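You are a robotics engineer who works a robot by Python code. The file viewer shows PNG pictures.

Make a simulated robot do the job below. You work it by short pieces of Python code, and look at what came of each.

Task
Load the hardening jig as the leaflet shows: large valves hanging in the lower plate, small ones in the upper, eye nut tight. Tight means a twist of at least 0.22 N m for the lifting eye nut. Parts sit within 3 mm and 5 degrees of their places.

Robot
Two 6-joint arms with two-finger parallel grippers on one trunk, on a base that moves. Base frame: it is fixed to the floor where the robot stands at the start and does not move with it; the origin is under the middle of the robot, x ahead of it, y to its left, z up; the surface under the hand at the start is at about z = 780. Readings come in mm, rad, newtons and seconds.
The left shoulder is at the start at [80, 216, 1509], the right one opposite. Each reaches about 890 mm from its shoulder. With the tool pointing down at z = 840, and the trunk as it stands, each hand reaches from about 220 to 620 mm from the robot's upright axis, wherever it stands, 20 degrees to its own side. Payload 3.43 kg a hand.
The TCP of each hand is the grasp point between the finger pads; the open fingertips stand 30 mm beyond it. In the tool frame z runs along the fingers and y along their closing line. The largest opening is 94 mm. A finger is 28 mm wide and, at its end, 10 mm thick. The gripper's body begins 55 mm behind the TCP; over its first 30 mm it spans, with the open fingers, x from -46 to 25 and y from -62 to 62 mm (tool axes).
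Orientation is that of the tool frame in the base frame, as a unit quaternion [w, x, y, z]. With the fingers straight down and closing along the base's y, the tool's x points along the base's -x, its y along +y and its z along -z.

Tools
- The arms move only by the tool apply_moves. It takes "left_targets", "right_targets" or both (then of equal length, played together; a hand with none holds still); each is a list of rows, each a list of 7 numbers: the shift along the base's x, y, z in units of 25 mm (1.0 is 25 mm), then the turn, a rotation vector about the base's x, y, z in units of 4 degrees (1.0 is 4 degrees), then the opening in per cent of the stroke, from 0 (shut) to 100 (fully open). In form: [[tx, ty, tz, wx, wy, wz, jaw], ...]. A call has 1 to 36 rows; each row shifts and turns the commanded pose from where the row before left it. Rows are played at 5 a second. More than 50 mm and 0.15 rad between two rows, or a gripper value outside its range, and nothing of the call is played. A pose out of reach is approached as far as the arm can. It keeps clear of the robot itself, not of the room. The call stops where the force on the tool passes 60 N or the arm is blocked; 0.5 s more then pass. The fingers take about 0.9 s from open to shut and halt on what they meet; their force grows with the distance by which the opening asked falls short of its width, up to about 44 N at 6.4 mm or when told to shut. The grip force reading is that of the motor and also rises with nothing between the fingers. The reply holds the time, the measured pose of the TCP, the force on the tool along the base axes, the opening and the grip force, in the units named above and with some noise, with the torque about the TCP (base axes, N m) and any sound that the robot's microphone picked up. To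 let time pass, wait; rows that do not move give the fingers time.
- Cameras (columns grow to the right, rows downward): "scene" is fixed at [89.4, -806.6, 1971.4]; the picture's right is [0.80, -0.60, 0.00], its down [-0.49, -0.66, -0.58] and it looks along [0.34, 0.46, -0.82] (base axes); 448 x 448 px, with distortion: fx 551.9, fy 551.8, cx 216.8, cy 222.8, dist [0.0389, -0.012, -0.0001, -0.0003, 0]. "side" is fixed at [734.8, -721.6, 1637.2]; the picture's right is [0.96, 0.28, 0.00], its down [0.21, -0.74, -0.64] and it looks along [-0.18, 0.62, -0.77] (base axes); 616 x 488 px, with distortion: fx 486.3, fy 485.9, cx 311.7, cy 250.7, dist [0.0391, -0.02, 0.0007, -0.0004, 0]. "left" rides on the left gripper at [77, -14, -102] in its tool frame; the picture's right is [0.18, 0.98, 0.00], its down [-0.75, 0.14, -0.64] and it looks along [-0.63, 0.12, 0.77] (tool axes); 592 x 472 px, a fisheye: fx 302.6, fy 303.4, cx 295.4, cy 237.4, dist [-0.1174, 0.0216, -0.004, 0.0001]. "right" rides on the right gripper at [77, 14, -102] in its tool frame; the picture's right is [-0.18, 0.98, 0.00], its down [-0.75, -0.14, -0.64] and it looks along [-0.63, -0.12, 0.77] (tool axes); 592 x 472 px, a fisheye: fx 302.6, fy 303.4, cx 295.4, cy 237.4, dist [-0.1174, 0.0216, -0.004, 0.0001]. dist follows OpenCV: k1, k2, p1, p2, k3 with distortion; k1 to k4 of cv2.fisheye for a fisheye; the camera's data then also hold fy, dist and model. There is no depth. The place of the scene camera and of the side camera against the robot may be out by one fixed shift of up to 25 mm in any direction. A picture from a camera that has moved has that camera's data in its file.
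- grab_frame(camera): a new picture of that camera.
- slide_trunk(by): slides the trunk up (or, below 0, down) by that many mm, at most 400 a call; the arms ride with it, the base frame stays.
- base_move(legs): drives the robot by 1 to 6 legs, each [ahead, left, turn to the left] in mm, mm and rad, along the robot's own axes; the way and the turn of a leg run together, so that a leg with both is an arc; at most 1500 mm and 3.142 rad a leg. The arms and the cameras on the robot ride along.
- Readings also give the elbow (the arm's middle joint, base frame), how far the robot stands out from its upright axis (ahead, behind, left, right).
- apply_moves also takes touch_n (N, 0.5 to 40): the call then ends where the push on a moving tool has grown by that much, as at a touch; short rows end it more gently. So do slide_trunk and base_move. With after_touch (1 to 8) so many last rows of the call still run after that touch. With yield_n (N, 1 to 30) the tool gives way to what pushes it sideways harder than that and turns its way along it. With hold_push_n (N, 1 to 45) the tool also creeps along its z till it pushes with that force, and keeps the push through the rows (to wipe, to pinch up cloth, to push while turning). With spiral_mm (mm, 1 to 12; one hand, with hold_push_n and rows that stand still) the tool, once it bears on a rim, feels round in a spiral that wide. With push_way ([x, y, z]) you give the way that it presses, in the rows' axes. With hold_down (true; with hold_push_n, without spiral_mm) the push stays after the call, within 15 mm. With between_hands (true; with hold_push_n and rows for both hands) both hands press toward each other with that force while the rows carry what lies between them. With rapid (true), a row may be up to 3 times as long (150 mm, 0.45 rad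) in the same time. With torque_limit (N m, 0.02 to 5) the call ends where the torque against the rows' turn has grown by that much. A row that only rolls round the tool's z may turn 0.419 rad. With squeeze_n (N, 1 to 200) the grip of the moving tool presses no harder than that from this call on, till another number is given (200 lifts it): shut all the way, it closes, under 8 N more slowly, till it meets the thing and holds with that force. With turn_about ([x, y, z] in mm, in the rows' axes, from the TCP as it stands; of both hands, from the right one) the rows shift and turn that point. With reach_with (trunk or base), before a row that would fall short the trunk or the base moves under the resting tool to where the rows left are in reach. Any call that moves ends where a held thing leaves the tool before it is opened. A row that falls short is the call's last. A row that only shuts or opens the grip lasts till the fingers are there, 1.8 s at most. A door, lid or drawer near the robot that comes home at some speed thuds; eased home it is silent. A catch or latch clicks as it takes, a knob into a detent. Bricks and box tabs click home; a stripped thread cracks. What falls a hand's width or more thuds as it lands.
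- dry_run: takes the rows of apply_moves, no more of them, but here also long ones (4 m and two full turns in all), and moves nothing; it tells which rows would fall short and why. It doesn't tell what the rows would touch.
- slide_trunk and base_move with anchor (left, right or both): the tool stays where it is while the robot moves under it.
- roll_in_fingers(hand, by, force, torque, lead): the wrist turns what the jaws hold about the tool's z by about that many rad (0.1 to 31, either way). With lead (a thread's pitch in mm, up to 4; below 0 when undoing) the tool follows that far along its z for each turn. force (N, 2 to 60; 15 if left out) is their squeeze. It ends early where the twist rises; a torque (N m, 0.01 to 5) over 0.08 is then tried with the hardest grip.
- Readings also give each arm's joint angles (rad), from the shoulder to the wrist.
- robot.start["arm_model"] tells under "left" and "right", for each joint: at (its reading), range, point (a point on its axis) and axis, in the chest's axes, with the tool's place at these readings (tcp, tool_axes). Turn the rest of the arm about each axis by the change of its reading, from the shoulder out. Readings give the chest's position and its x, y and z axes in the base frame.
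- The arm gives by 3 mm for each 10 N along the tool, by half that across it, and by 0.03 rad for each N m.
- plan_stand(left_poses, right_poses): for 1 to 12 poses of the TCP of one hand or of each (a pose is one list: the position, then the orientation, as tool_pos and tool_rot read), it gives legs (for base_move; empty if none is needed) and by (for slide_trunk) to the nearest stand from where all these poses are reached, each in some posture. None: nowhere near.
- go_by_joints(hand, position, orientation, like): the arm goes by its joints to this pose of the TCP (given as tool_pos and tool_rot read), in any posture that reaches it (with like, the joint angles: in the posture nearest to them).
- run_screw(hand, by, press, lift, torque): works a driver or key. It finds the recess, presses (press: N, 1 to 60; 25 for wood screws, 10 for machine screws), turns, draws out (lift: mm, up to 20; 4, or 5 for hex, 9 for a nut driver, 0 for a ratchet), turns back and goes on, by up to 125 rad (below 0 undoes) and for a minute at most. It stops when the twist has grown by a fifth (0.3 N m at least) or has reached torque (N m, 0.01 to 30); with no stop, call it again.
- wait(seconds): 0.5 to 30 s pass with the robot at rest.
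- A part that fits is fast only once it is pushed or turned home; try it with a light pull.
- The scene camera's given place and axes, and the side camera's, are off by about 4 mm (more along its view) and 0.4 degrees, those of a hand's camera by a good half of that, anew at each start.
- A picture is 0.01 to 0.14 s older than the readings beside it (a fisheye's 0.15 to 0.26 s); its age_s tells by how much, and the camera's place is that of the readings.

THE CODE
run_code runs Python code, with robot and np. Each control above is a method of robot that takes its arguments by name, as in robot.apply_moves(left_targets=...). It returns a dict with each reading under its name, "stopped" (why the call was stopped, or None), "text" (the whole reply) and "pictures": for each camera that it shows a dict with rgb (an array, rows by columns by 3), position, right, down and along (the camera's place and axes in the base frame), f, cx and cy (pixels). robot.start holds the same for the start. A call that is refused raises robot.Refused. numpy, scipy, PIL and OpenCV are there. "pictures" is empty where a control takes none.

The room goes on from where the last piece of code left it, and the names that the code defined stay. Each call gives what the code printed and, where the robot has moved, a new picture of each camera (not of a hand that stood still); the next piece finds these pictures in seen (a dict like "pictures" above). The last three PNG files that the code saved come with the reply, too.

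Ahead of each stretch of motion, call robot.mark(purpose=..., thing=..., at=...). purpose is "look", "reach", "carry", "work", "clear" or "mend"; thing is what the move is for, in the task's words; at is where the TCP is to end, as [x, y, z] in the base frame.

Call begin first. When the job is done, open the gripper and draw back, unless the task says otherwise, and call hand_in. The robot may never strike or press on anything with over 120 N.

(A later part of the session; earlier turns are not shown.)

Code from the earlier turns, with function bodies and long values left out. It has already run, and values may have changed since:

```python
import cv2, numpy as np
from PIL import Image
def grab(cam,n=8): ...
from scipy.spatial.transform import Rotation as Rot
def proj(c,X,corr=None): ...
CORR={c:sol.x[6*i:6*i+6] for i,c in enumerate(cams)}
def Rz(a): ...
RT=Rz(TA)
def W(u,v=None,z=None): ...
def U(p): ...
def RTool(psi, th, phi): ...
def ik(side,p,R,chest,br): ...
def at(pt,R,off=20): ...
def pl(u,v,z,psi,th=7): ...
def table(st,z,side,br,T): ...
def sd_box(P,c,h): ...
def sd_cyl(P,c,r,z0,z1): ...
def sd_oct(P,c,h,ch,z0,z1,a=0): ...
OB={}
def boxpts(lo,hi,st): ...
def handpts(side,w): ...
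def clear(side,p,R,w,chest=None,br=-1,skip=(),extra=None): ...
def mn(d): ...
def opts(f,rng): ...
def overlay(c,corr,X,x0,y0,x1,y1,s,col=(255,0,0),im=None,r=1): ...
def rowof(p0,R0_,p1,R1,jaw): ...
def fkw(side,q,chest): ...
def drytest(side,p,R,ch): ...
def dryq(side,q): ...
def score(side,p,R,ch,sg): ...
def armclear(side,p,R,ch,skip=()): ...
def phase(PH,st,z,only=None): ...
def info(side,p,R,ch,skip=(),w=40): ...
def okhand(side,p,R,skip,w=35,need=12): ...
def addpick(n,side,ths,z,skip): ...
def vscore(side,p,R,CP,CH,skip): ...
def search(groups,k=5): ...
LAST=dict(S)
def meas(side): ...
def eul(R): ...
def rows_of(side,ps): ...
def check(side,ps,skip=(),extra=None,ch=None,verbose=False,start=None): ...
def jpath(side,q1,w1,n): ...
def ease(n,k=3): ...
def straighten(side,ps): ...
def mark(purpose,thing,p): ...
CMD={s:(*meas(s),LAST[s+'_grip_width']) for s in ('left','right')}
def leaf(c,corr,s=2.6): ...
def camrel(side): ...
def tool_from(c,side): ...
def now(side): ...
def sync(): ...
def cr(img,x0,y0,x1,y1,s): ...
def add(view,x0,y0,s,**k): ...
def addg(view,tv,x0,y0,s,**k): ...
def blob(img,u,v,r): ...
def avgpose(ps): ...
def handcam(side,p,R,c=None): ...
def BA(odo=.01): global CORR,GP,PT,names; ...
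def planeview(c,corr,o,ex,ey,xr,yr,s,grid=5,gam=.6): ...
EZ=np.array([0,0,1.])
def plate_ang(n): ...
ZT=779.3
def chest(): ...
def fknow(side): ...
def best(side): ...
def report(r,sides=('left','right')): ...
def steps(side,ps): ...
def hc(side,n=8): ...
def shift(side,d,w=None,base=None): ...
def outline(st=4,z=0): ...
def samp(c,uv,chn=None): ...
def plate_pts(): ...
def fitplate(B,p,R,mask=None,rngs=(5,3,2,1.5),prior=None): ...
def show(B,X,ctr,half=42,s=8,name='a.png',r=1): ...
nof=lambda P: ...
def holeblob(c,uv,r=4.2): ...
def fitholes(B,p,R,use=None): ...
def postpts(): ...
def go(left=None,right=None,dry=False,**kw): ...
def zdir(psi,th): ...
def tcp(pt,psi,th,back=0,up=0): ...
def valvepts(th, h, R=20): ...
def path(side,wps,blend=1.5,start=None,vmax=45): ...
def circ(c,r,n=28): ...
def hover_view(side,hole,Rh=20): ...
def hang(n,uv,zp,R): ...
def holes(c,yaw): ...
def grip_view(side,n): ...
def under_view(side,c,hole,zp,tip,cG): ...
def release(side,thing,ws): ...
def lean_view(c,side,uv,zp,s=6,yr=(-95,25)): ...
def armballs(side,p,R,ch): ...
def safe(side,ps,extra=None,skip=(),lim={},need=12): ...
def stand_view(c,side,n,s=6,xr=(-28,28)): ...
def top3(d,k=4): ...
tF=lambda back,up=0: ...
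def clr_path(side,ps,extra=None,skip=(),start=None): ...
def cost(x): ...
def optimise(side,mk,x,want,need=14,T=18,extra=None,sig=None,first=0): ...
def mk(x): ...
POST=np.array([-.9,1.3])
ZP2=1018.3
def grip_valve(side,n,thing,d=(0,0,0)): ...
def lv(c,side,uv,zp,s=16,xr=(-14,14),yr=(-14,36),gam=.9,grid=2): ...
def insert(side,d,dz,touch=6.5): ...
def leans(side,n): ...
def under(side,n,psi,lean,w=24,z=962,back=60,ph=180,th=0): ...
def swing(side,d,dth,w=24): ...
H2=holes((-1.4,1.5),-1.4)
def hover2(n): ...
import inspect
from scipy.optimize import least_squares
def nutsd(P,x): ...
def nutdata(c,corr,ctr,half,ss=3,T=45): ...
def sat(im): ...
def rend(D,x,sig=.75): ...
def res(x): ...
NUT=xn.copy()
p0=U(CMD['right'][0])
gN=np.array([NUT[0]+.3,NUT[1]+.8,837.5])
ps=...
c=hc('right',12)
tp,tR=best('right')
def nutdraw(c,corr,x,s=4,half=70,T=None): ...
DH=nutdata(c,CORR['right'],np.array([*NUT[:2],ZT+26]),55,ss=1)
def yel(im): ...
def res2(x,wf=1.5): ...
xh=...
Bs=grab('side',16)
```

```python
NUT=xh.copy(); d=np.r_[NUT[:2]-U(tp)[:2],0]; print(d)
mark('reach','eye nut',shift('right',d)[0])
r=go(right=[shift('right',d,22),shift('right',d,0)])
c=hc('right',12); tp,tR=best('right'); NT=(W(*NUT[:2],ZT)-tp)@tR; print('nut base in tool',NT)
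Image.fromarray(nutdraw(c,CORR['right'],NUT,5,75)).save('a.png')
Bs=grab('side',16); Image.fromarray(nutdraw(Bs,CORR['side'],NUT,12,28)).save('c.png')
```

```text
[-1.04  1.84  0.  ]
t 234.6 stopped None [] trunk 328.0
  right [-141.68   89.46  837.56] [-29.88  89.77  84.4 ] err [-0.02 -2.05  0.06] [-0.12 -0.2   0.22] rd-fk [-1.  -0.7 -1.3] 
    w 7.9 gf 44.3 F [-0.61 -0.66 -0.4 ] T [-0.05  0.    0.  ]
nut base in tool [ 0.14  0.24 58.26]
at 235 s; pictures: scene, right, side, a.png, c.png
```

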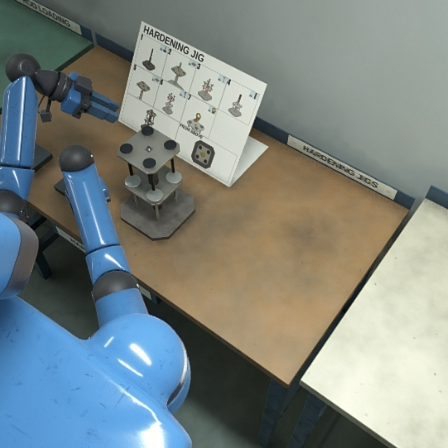

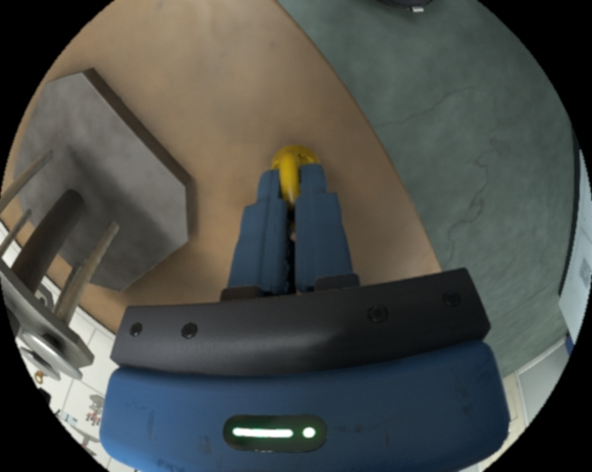

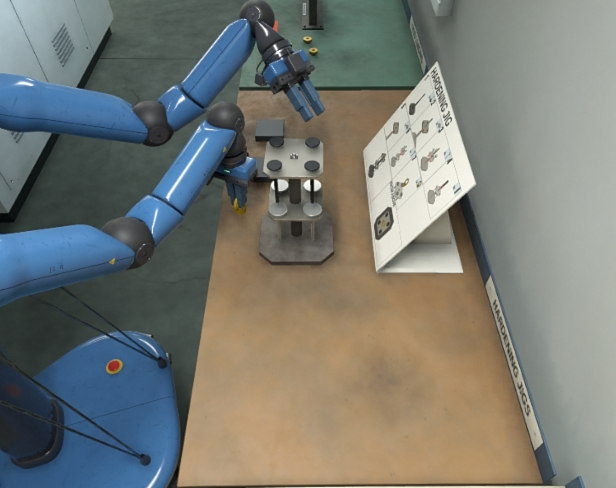

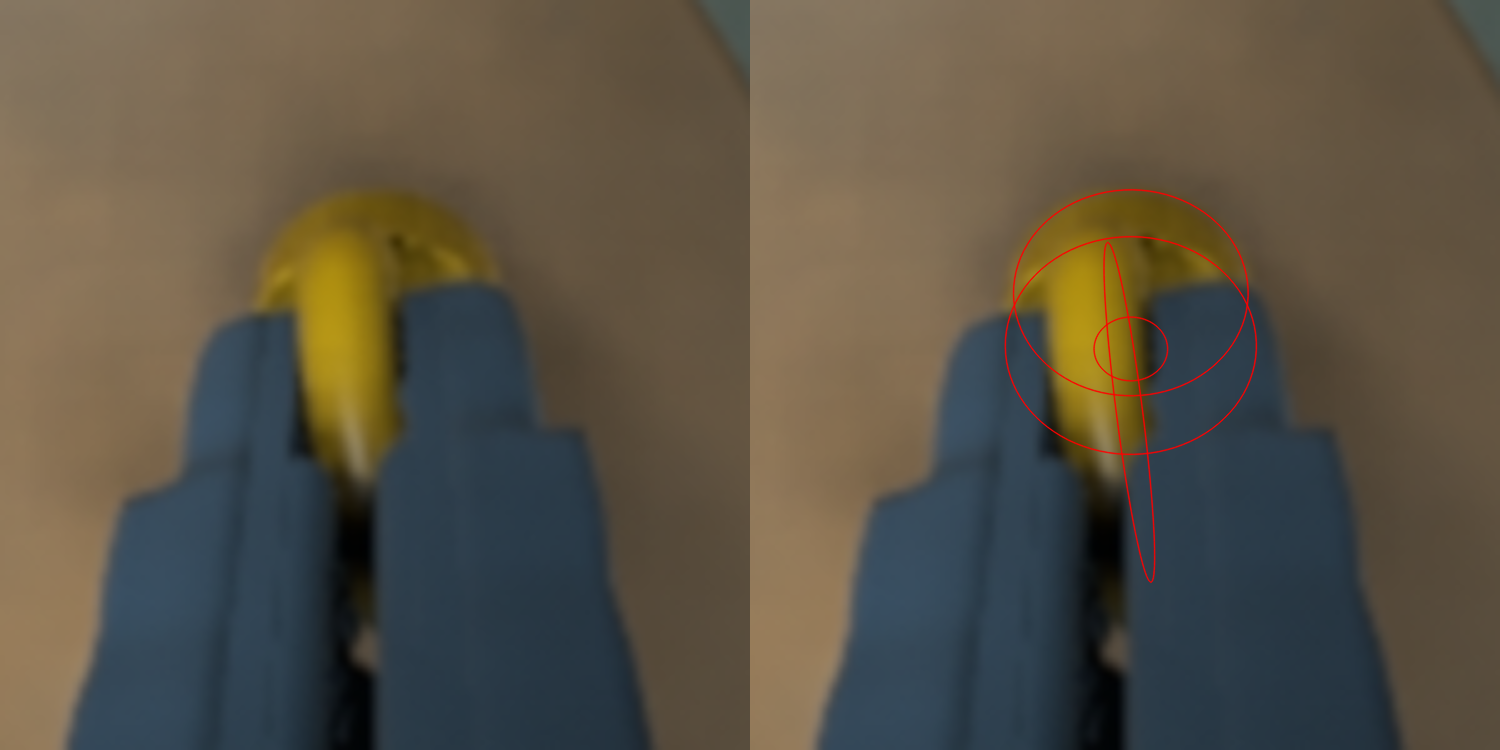

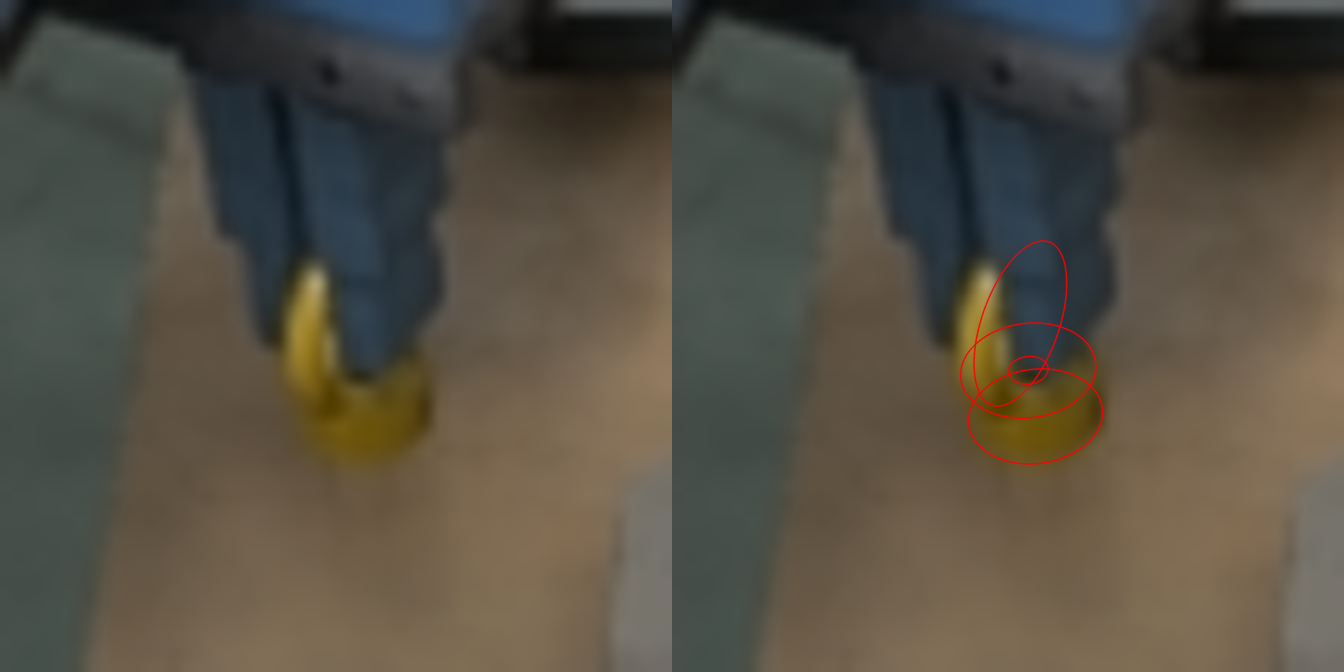

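```python
OB.pop('nut',None)
def armpts(side,p,R,ch):
    q,D,r,el,sh=ik(side,p,R,ch,-1); wr=p-205*R[:,2]
    s=1 if side=='left' else -1; ax=Rz(ch[1]+s*q[0])@np.array([np.sin(q[1]+q[3]),0,-np.cos(q[1]+q[3])])
    t=np.linspace(0,1,20)[:,None]
    return np.vstack([wr-ax*240*t,el+(wr-ax*240-el)*t,el+(sh-el)*t*.5]),np.r_[41+8*t[:,0],np.full(20,55),np.full(20,70)]
def allpts(side,p,R,w,ch):
    P,rad=armpts(side,p,R,ch); H=handpts(side,w)@R.T+p; return np.vstack([P,H]),np.r_[rad,np.zeros(len(H))]
def gap2(L,Rr,ch):
    A,ra=allpts('left',*L,ch); Bq,rb=allpts('right',*Rr,ch)
    return (np.linalg.norm(A[:,None]-Bq[None],axis=2)-ra[:,None]-rb[None]).min()
ch=chest()
for up in (0,70,140,210,275):
    c2=(ch[0]+[0,0,up],ch[1]); pr=(CMD['right'][0]+[0,0,up],CMD['right'][1],8)
    print(up,round(gap2(CMD['left'],pr,c2)),info('right',*pr[:2],c2,(),8),info('left',*CMD['left'][:2],c2,(),24)[:2])
```

```text
0 47 (array([ -41.,   47.,   64.,    0., -111.,   -8.]), 615, ('plate2', 53), ('table', 28)) (array([  12.,   53.,   75.,   53., -104.,  -52.]), 584)
70 37 (array([ -41.,   47.,   64.,    0., -111.,   -8.]), 615, ('plate2', 86), ('plate2', 36)) (array([ 12.,  47.,  73.,  51., -99., -59.]), 591)
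140 30 (array([ -41.,   47.,   64.,    0., -111.,   -8.]), 615, ('uNL', 135), ('plate2', 38)) (array([ 12.,  43.,  68.,  50., -93., -66.]), 606)
210 30 (array([ -41.,   47.,   64.,    0., -111.,   -8.]), 615, ('uNR', 188), ('plate2', 75)) (array([ 12.,  41.,  59.,  50., -86., -75.]), 628)
275 31 (array([ -41.,   47.,   64.,    0., -111.,   -8.]), 615, ('uNR', 238), ('plate2', 99)) (array([ 12.,  42.,  46.,  52., -79., -84.]), 655)
at 235 s; pictures: none, as the robot has not moved
```

```python
mark('carry','eye nut',CMD['right'][0]+[0,0,275])
old={s:CMD[s] for s in CMD}
r=robot.slide_trunk(by=275,anchor='left'); LAST.update({k:v for k,v in r.items() if k!='pictures'}); print(r['text'])
sync(); report(r)
for s in CMD: print(s,RT.T@(CMD[s][0]-old[s][0]),np.degrees(RT.T@Rot.from_matrix(CMD[s][1]@old[s][1].T).as_rotvec()))
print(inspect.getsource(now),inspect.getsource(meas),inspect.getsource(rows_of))
```

```text
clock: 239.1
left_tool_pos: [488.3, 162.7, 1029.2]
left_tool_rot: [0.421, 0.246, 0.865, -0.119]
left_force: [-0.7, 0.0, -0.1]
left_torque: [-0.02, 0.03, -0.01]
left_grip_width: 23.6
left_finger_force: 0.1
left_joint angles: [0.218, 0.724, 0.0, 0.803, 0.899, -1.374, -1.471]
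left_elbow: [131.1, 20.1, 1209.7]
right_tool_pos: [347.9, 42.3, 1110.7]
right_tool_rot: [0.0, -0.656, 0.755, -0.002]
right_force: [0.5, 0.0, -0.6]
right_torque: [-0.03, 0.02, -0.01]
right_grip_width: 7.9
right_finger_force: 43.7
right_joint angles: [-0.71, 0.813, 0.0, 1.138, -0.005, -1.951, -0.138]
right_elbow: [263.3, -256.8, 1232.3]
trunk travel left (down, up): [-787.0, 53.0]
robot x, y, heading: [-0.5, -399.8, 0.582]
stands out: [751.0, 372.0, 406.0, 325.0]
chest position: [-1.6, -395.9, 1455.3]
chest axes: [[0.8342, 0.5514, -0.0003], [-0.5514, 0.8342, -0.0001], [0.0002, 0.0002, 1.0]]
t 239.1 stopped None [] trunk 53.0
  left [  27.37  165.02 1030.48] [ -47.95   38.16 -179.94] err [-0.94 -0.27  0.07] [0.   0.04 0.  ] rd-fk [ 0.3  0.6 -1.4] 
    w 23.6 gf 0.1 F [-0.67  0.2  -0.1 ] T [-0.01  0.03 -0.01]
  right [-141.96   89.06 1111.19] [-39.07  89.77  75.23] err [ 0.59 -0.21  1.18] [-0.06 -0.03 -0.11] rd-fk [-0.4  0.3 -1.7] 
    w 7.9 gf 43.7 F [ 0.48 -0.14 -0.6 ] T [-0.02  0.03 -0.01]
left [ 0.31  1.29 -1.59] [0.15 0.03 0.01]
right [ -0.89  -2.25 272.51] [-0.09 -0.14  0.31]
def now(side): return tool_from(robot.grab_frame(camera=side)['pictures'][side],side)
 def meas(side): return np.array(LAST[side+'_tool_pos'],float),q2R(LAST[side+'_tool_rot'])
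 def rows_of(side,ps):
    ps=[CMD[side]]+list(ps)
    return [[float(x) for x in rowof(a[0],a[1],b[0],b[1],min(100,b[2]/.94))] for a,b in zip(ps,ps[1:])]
at 239 s; pictures: scene, right, side
```

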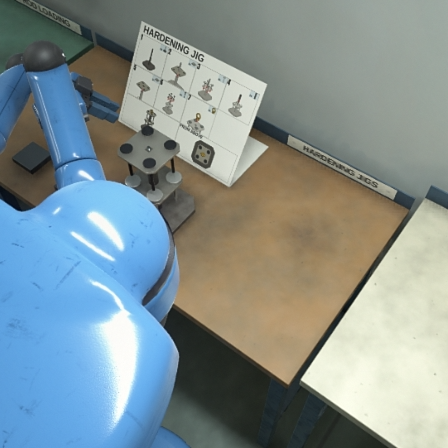

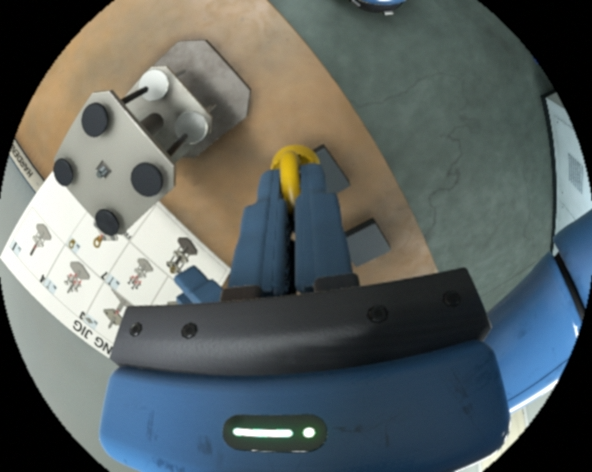

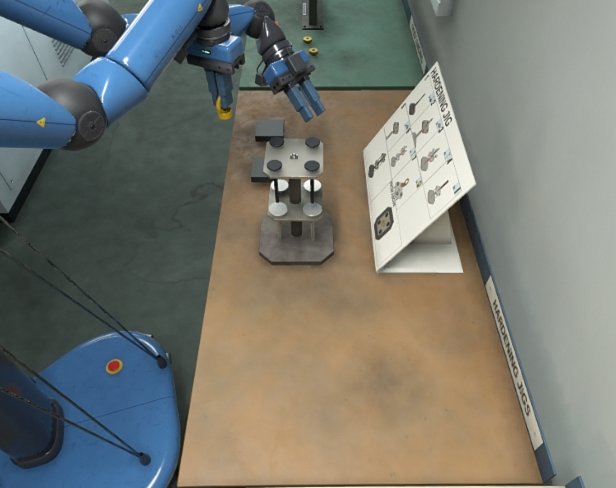

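```python
CMD['right']=(best('right')[0],old['right'][1],0); CMD['left']=(best('left')[0],old['left'][1],old['left'][2])
B={c_:grab(c_,24) for c_ in ('scene','side')}; c=hc('right',16); cl=hc('left',16); Bpre=dict(B,right=c,left=cl)
eu,ev=RT[:,0],RT[:,1]
def topv(cc,s,z,h=65,sc=4,grid=10,gam=.9,ctr=None):
    ctr=POST if ctr is None else ctr
    im=planeview(cc,CORR[s],W(*ctr,z),eu,ev,(-h,h),(-h,h),sc,gam=gam,grid=grid)
    for k,v in H2.items():
        q=(np.array([v[0]-ctr[0]+h,h-(v[1]-ctr[1])])*sc*16).astype(int); cv2.circle(im,tuple(q),int(14.7*sc*16),(255,255,0),1,cv2.LINE_AA,4)
    return im
Image.fromarray(np.hstack([topv(Bpre[s],s,1028) for s in ('scene','side','right')])).save('a.png')
Image.fromarray(np.hstack([lv(Bpre[s],s,POST,ZP2,s=12,yr=(-14,20)) for s in ('scene','side','right','left')])).save('b.png')
```

```text
scene view right = [ 0.74 -0.67]
side view right = [1.   0.04]
right view right = [-0.12 -0.99]
left view right = [-0.96 -0.26]
at 239 s; pictures: a.png, b.png
```

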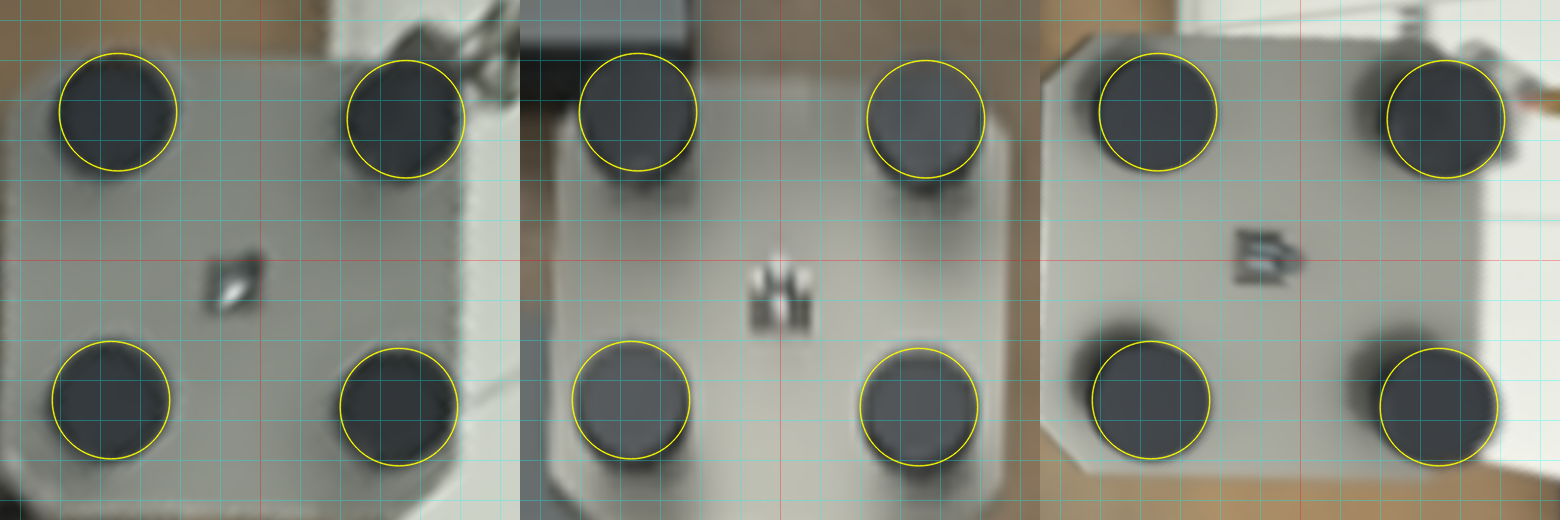

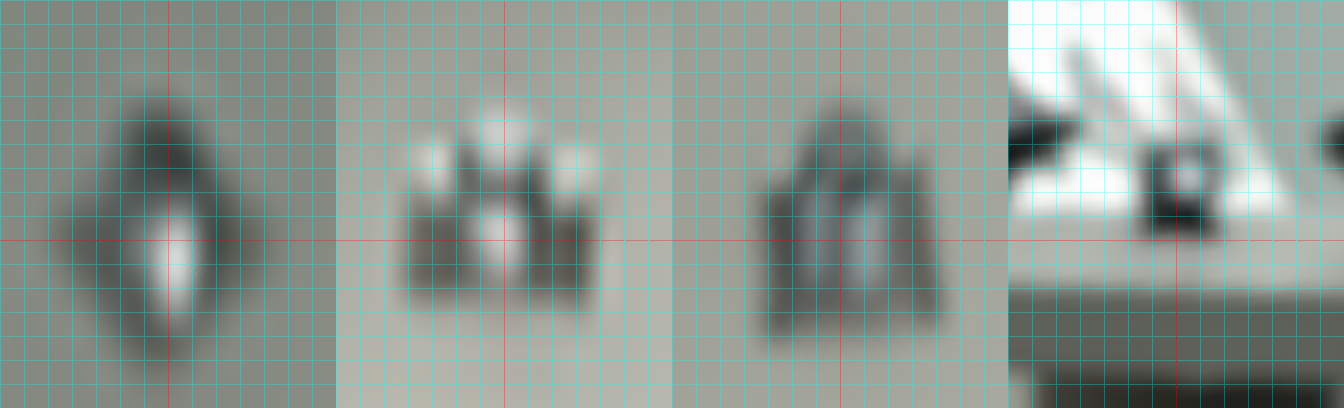

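```python
STUD=POST+np.array([-.4,-.1])
def dn(psi): return RTool(psi,90,180)
PSI=65.5
def dpath(wps,blend=1.5,amax=8.3,vmax=40):
    p0,_,w0=CMD['right']; K=[np.r_[U(p0),PSI,w0]]
    for n,p,a,w in wps: K.append(np.r_[K[-1][:3] if p is None else p,K[-1][3] if a is None else a,K[-1][4] if w is None else w])
    K=np.array(K); T=[0.]
    for (n,*_),a,b in zip(wps,K,K[1:]): T.append(T[-1]+max(n,abs(b[3]-a[3])/amax,np.linalg.norm((b-a)[:3])/vmax))
    N=int(np.ceil(T[-1]+blend-1e-6)); sc=(T[-1]+blend)/N; out=[]
    for i in range(1,N+1):
        tt=i*sc-np.linspace(0,blend,15); k=np.array([np.interp(tt,T,K[:,j]).mean() for j in range(5)]); out.append((W(k[:3]),dn(k[3]),k[4]))
    return out
a_=np.linspace(0,2*np.pi,16,endpoint=False); NP=np.vstack([np.c_[14*np.cos(a_),14*np.sin(a_),a_*0+z] for z in (58.3,45)]+[np.c_[22*np.cos(a_),a_*0,31+22*np.sin(a_)]])
ps=dpath([(8,[STUD[0]-8,STUD[1]+5,1106],186,None),(2,[*STUD,1097],201,None),(1.5,[*STUD,1089.5],203,None)])
check('right',ps,extra=NP,verbose=True); ch=chest(); print([round(gap2(CMD['left'],(p,R,8),ch)) for p,R,w in ps])
go(right=ps,dry=True)
```

```text
0 [-139.   87. 1111.] [ 68.  90. 180.] 0 [ -40.   47.   65.    0. -112.  -11.]
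1 [-131.   82. 1111.] [ 75.  90. 180.] 0 [ -39.   47.   65.    0. -112.  -19.]
2 [-122.   77. 1110.] [ 84.  90. 180.] 0 [ -38.   47.   65.    0. -111.  -28.]
3 [-113.   71. 1110.] [ 92.  90. 180.] 0 [ -37.   47.   65.    0. -111.  -37.]
4 [-104.   65. 1110.] [100.  90. 180.] 0 [ -36.   47.   64.    0. -111.  -46.]
5 [ -95.   60. 1109.] [108.  90. 180.] 0 [ -35.   47.   64.    0. -111.  -55.]
6 [ -86.   54. 1109.] [116.  90. 180.] 0 [ -34.   47.   63.    0. -111.  -64.]
7 [ -77.   49. 1109.] [124.  90. 180.] 0 [ -33.   47.   63.    0. -110.  -74.]
8 [ -69.   43. 1108.] [132.  90. 180.] 0 [ -32.   48.   62.    0. -110.  -83.]
9 [ -60.   38. 1108.] [140.  90. 180.] 0 [ -31.   48.   62.    0. -110.  -92.]
10 [ -51.   32. 1108.] [148.  90. 180.] 0 [ -30.   48.   61.    0. -109. -101.]
11 [ -42.   27. 1107.] [156.  90. 180.] 0 [ -29.   49.   60.    0. -109. -110.]
12 [ -33.   21. 1107.] [165.  90. 180.] 0 [ -28.   49.   59.    0. -108. -119.]
13 [ -24.   15. 1107.] [173.  90. 180.] 0 [ -28.   50.   58.    0. -108. -128.]
14 [ -15.   10. 1106.] [-179.   90. -180.] 0 [ -27.   50.   57.    0. -107. -137.]
15 [  -8.    6. 1104.] [-171.   90. -180.] 0 [ -26.   51.   56.    0. -107. -146.]
16 [  -4.    3. 1100.] [-164.   90.  180.] 0 [ -25.   51.   55.    0. -106. -153.]
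17 [  -2.    1. 1095.] [-159.   90.  180.] 0 [ -25.   51.   54.    0. -105. -159.]
18 [  -1.    1. 1091.] [-157.   90. -180.] 0 [ -25.   51.   54.    0. -104. -160.]
19 [  -1.    1. 1090.] [-157.   90.  180.] 0 [ -25.   51.   53.    0. -104. -161.]
right 20 rows; min [ -40.   47.   53.    0. -112. -161.] max [ -25.   51.   65.    0. -104.  -11.] step [1. 1. 1. 0. 1. 9.] D 613 641 j2m 96
   hand [('post', 8, 19), ('plate2', 13, 19), ('uNL', 19, 14), ('uFR', 22, 19)] arm []
[37, 48, 61, 73, 83, 88, 88, 89, 90, 92, 94, 98, 102, 107, 113, 113, 112, 111, 109, 108]
dry: every row is in reach
at 239 s; pictures: scene, side
```

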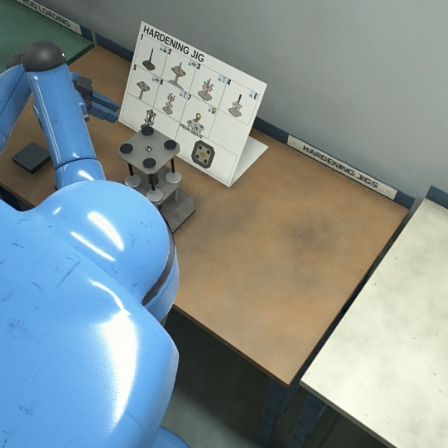

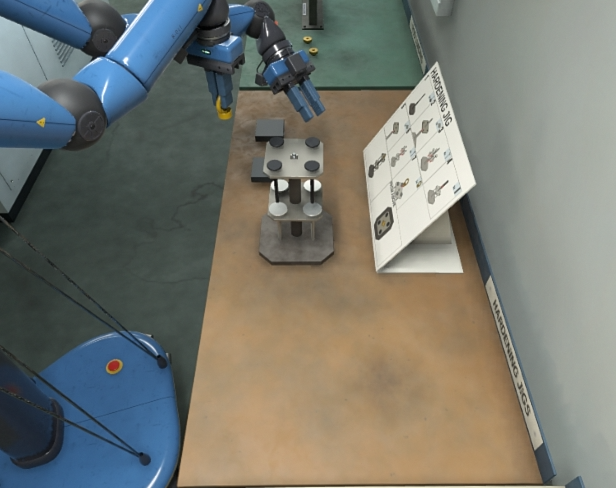

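```python
mark('carry','eye nut',W(*STUD,1081)); r=go(right=ps); PSI=203
def nutlook():
    B={c_:grab(c_,16) for c_ in ('scene','side')}; c=hc('right',12); cl=hc('left',12); A=dict(B,right=c,left=cl); tp,tR=best('right')
    print('nut base',U(tp+tR@NT),'tool z',RT.T@tR[:,2]*57.3)
    Image.fromarray(np.hstack([topv(A[s],s,1028) for s in ('side','right')])).save('a.png')
    Image.fromarray(np.hstack([lv(A[s],s,STUD,ZP2,s=9,xr=(-26,26),yr=(-16,66)) for s in ('side','right','left')])).save('b.png')
    return A
A=nutlook()
```

```text
t 243.3 stopped None [] trunk 53.0
  right [  -0.82    1.51 1092.78] [74.63 89.47 51.75] err [0.48 0.31 3.28] [ 0.51 -0.14 -0.13] rd-fk [-1.1  0.1 -2.5] 
    w 7.9 gf 44.1 F [-0.26  0.18 -0.4 ] T [0.02 0.   0.02]
nut base [  -0.46    1.86 1034.52] tool z [  0.14   0.51 -57.3 ]
side view right = [1.   0.04]
right view right = [-0.21  0.98]
left view right = [-0.96 -0.26]
at 243 s; pictures: scene, right, side, a.png, b.png
```

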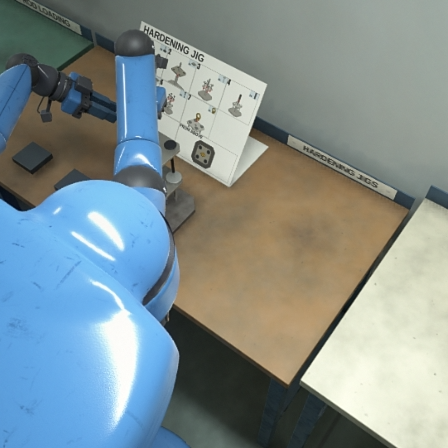

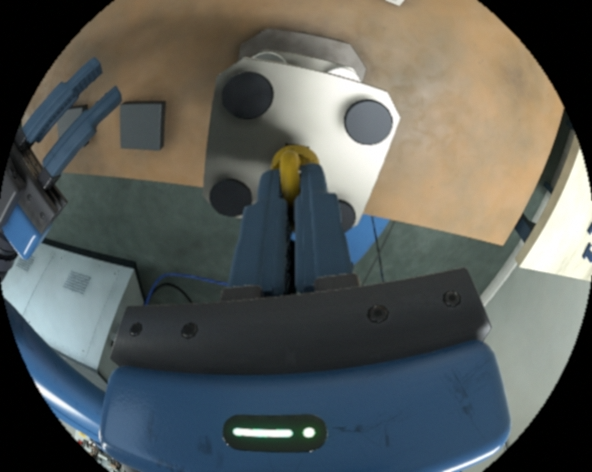

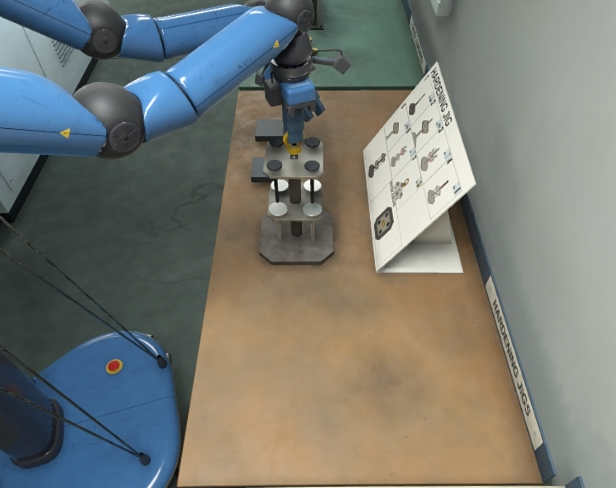

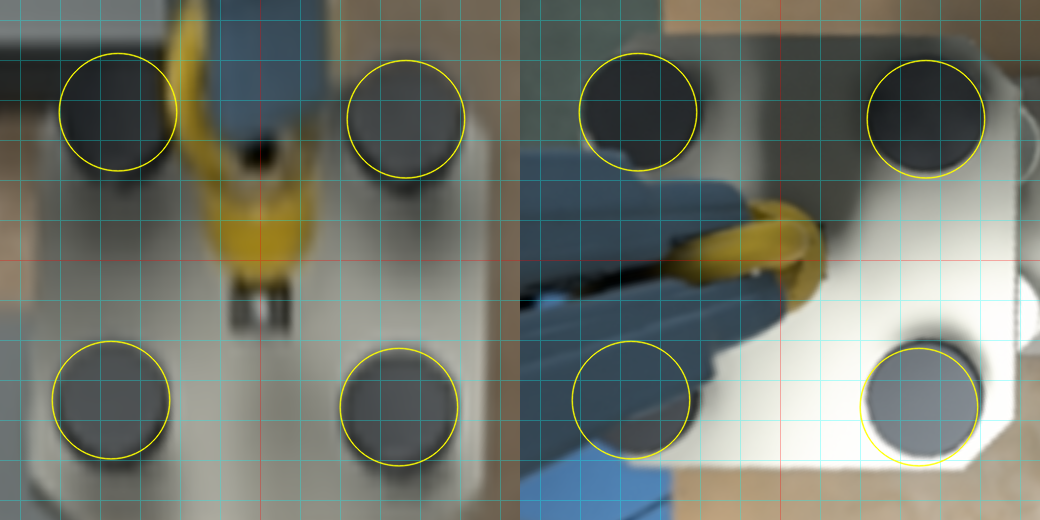

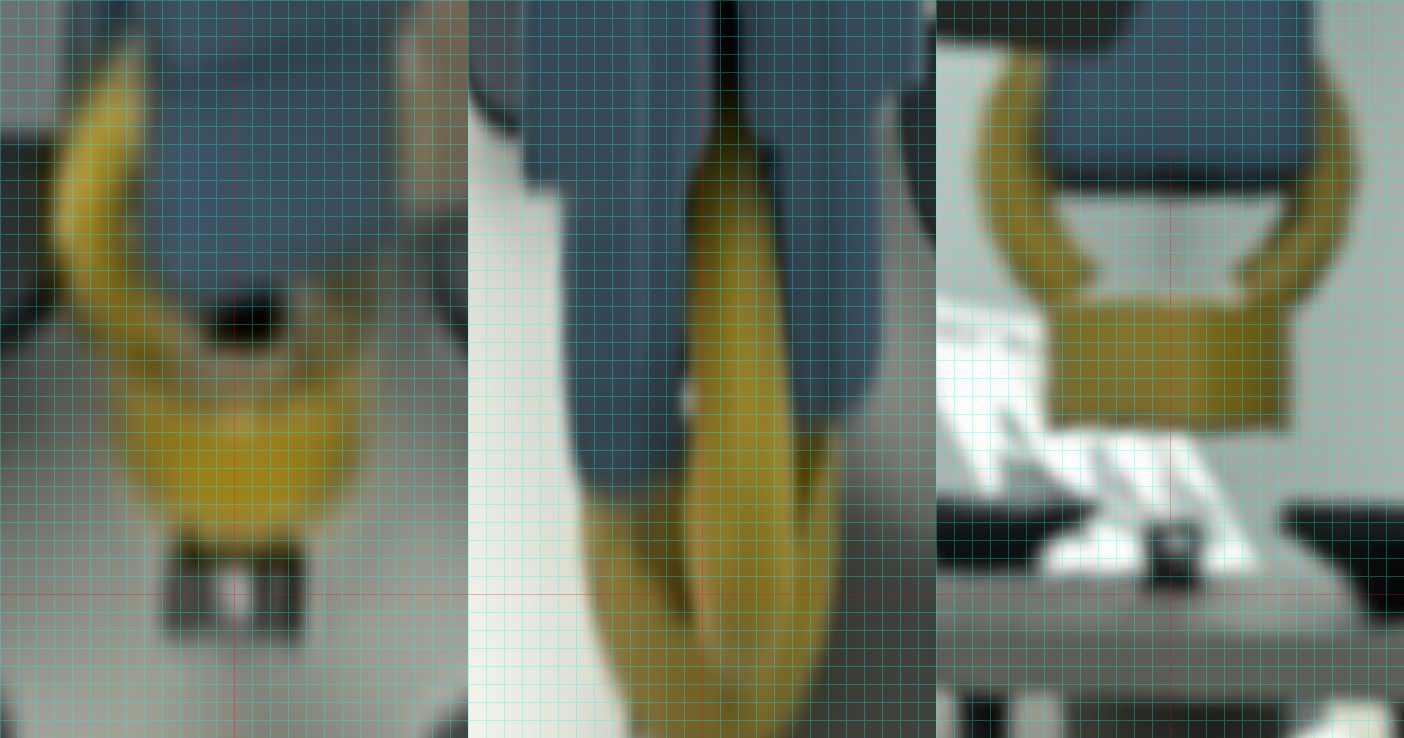

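```python
st=np.cumsum([2.5,3.5,3,1.5,1.2,1,1,1,1,1,1,1,1])
r=go(right=[shift('right',[-.6,-.3,-z]) for z in st],touch_n=4.5)
print(r['text'][:400])
A=nutlook()
```

```text
t 245.1 stopped stopped in row 7 (right hand): the force on the tool changed by as much as was asked; the commanded pose now lies on the row's line, as far along as the tool got ["stopped in row 7 (right hand): the force on the tool changed by as much as was asked; the commanded pose now lies on the row's line, as far along as the tool got"] trunk 54.0
  right [  -1.33    1.76 1082.45] [66.72 89.53 44.05] err [0.57 0.86 0.  ] [ 0.43 -0.19 -0.33] rd-fk [-0.5 -0.3 -0.3] 
    w 7.9 gf 43.9 F [ 0.59  0.24 -2.3 ] T [-0.04  0.02 -0.04]
NOT COMPLETE
clock: 245.1
left_tool_pos: [488.8, 160.9, 1031.3]
left_tool_rot: [0.42, 0.246, 0.866, -0.118]
left_force: [0.4, 0.0, -0.1]
left_torque: [-0.02, 0.0, 0.0]
left_grip_width: 23.6
left_finger_force: 0.0
left_joint angles: [0.218, 0.721, 0.0, 0.812, 0.897, -1.377, -1.468]
left_elbow: [133.8, 20.4, 1207.6]
right_tool_pos: [507.3, -2.0, 1082.0]
right_tool_rot: [-0.004, 0.943, 0.333, 0.002]
right_force: 
nut base [  -0.92    2.03 1024.2 ] tool z [  0.19   0.43 -57.3 ]
side view right = [1.   0.04]
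right view right = [-0.22  0.98]
left view right = [-0.96 -0.26]
at 245 s; pictures: scene, right, side, a.png, b.png
```

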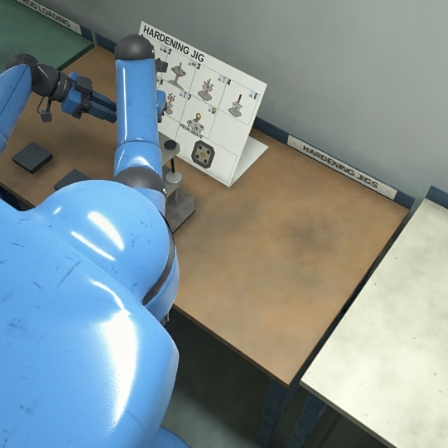

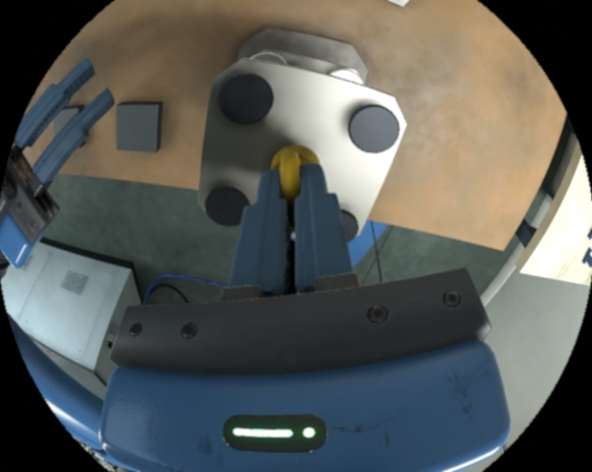

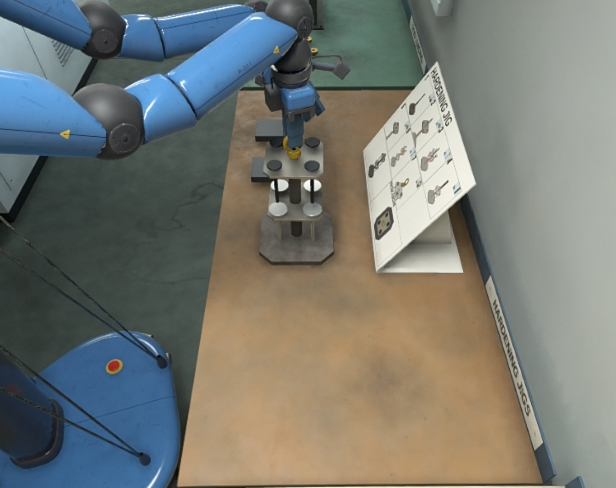

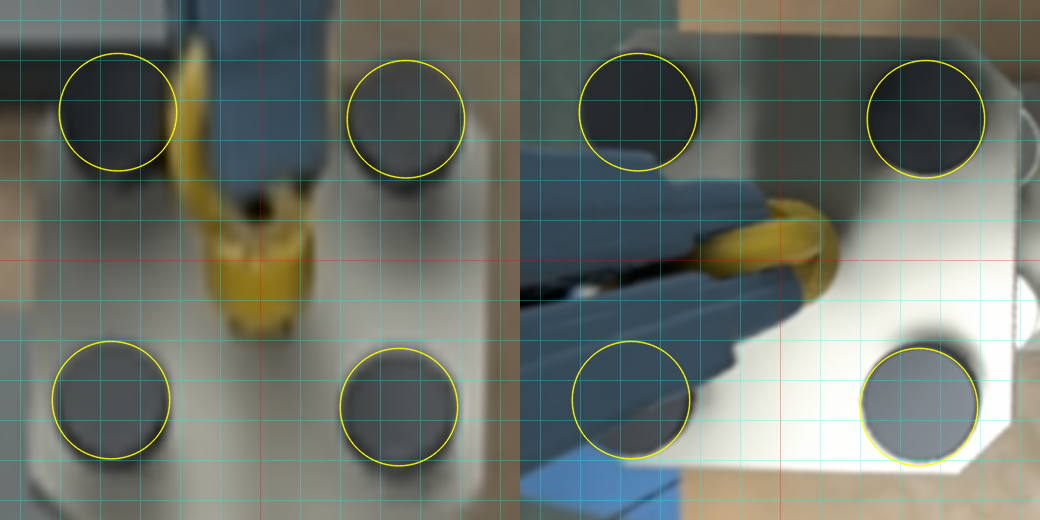

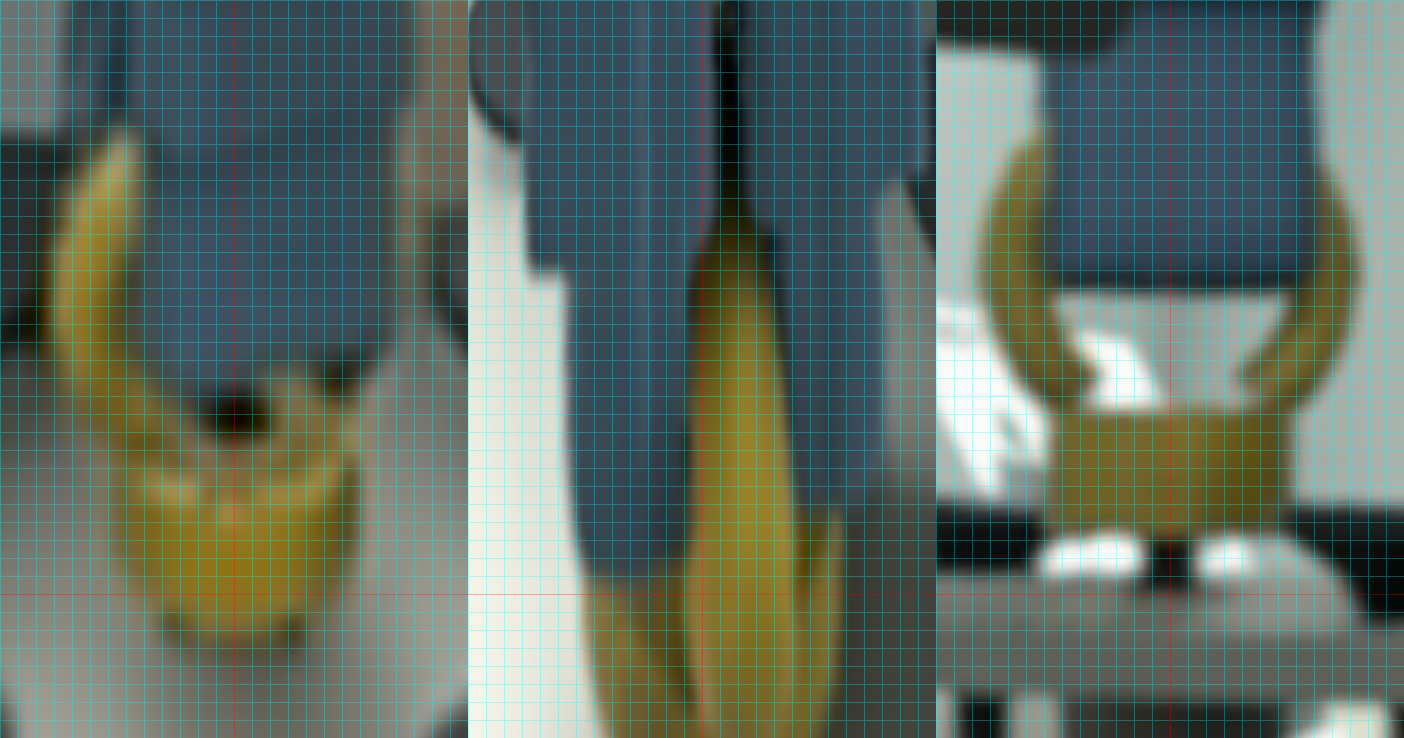

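```python
def psinow(ref):
    x=RT.T@best('right')[1][:,0]; a=np.degrees(np.arctan2(-x[1],-x[0])); j7=np.degrees(LAST['right_joint angles'][6]); ref=42-j7
    return a+360*np.round((ref-a)/360)
def turn(degs,w=0,dz=None,**kw):
    global PSI
    ws=[w]*len(degs) if np.isscalar(w) else w; dz=[0]*len(degs) if dz is None else dz
    rows=[[0,0,z/25,0,0,float(d)/4,min(100,x/.94)] for d,x,z in zip(degs,ws,dz)]
    t=robot.dry_run(right_targets=rows)['text']
    if not t.startswith('every row'): raise RuntimeError(t)
    r=robot.apply_moves(right_targets=rows,**kw); LAST.update({k:v for k,v in r.items() if k!='pictures'})
    PSI=psinow(PSI); p=best('right')[0]; CMD['right']=(np.r_[CMD['right'][0][:2],p[2]],dn(PSI),ws[-1]); report(r,['right'])
    print('psi',round(PSI,1),'J7',np.degrees(LAST['right_joint angles'][6]).round(1)); return r
mark('work','eye nut',W(*STUD,1080))
r=turn([-5,-9,-12]+[-15]*19+[-8,-4],hold_push_n=4,torque_limit=0.15)
print([l for l in r['text'].split('\n') if 'right' in l])
A=nutlook()
```

```text
t 250.4 stopped None [] trunk 54.0
  right [  -0.87    1.93 1080.91] [116.84  89.62  56.98] err [1.03 1.03 0.  ] [0.34 0.17 0.  ] rd-fk [-0.4  0.4  0.5] 
    w 7.9 gf 44.4 F [-0.56 -1.19  2.7 ] T [ 0.01 -0.    0.08]
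psi -120.1 J7 162.4
['right_tool_pos: [506.8, -1.2, 1081.3]', 'right_tool_rot: [-0.003, 0.787, 0.617, 0.0]', 'right_force: [-0.2, -1.3, 2.7]', 'right_torque: [0.01, 0.0, 0.08]', 'right_grip_width: 7.9', 'right_finger_force: 44.4', 'right_joint angles: [-0.436, 0.881, 0.0, 0.909, 0.007, -1.789, 2.834]', 'right_elbow: [341.1, -275.1, 1254.4]', "right joints allow a turn about the tool's z of: [0.175, -5.76]"]
nut base [  -0.77    2.28 1022.65] tool z [ -0.17   0.34 -57.3 ]
side view right = [1.   0.04]
right view right = [-0.76  0.65]
left view right = [-0.96 -0.27]
at 250 s; pictures: scene, right, side, a.png, b.png
```

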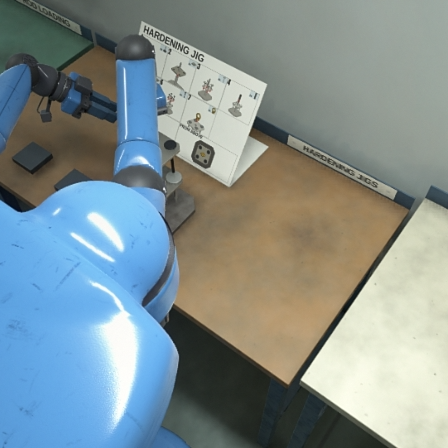

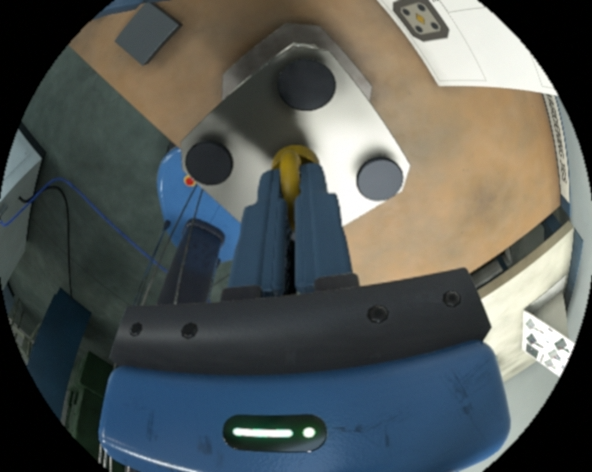

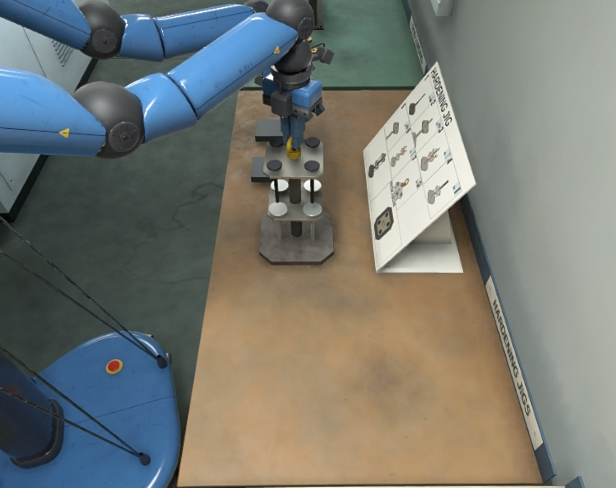

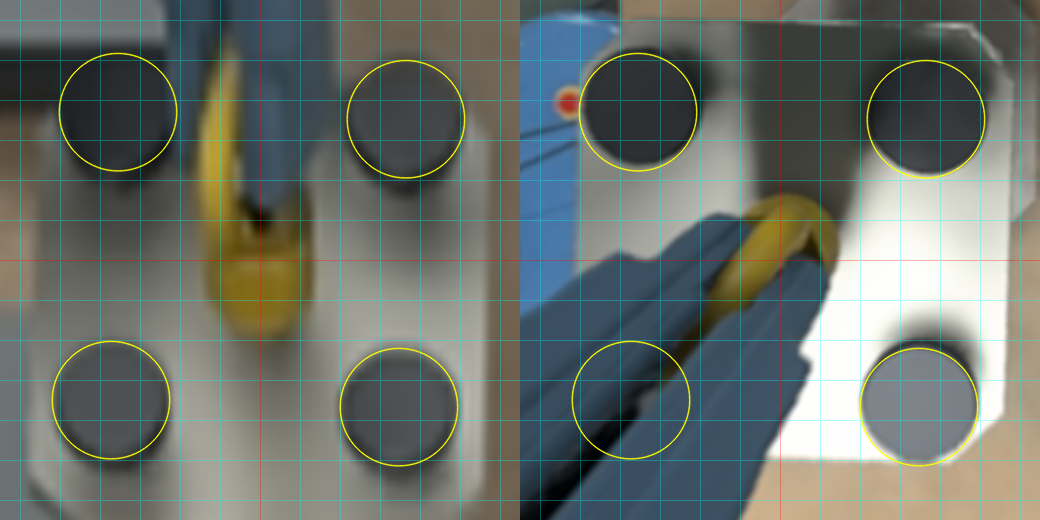

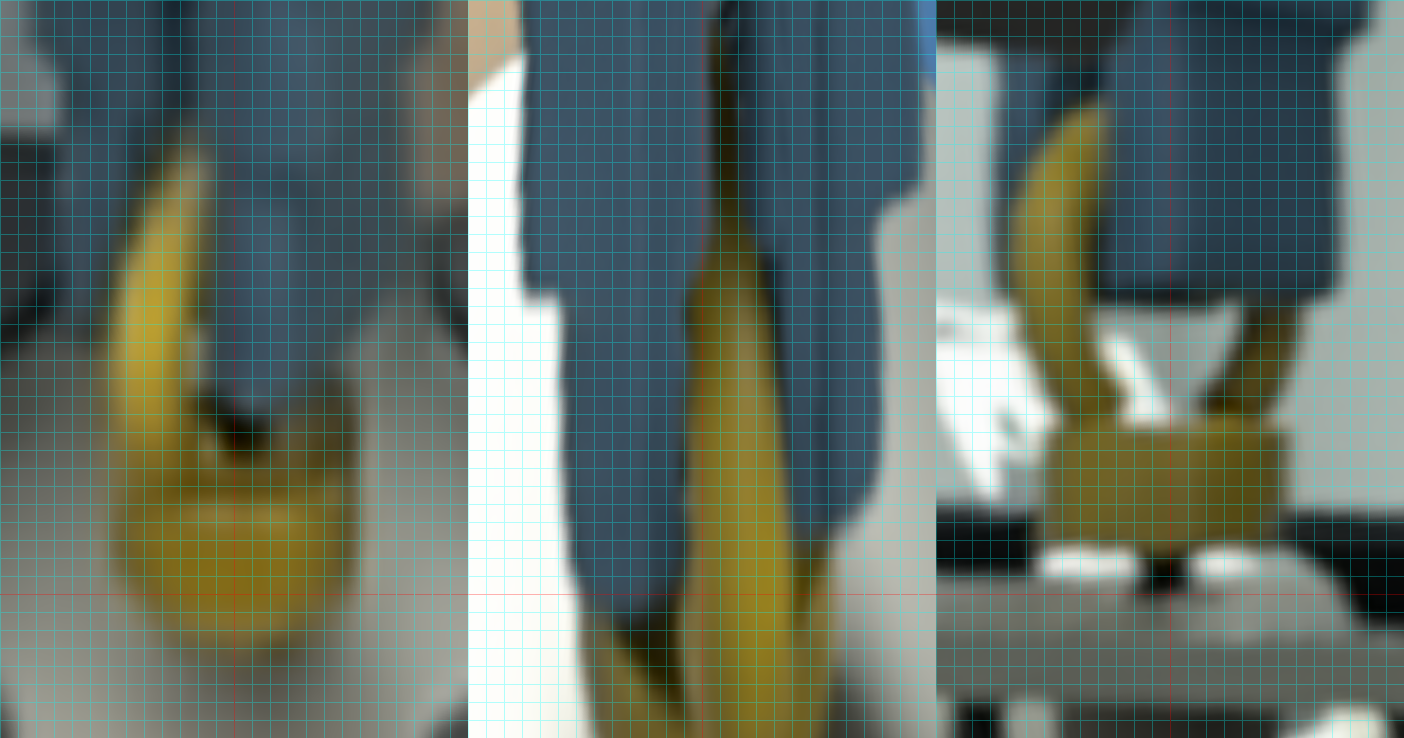

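```python
BACK=[14,22,23,23,23,23,23,18,11]
FWD=[-7,-14]+[-18]*8+[-10,-5]
print(sum(BACK),sum(FWD))
def regrip(up=.6):
    r=turn([0]+BACK+[0,0],w=[56]*(len(BACK)+1)+[30,0],dz=[0]*(len(BACK)+1)+[up,0])
    assert r['stopped'] is None and 6.5<r['right_grip_width']<9.5 and r['right_finger_force']>35
    return r
mark('work','eye nut',W(*STUD,1080))
r=regrip()
r=turn(FWD,hold_push_n=3,torque_limit=0.15)
A=nutlook()
```

```text
180 -180
t 256.0 stopped None [] trunk 54.0
  right [  -1.1     2.18 1079.62] [-66.95  89.82  53.11] err [0.8  1.28 0.  ] [-0.17 -0.07  0.  ] rd-fk [-0.5 -0.2 -1.4] 
    w 7.9 gf 44.2 F [-2.42 -1.17 -0.5 ] T [ 0.07  0.01 -0.03]
psi 59.9 J7 -17.6
t 258.8 stopped None [] trunk 54.0
  right [  -0.54    2.31 1078.34] [101.55  89.81  41.74] err [1.36 1.41 0.  ] [0.18 0.04 0.  ] rd-fk [-0.4 -0.6 -2. ] 
    w 7.9 gf 43.7 F [-0.46 -0.49  1.6 ] T [-0.05  0.02  0.06]
psi -120.2 J7 162.5
nut base [  -0.3     2.49 1020.08] tool z [ -0.04   0.18 -57.3 ]
side view right = [1.   0.04]
right view right = [-0.76  0.65]
left view right = [-0.96 -0.27]
at 259 s; pictures: scene, side, a.png, b.png
```

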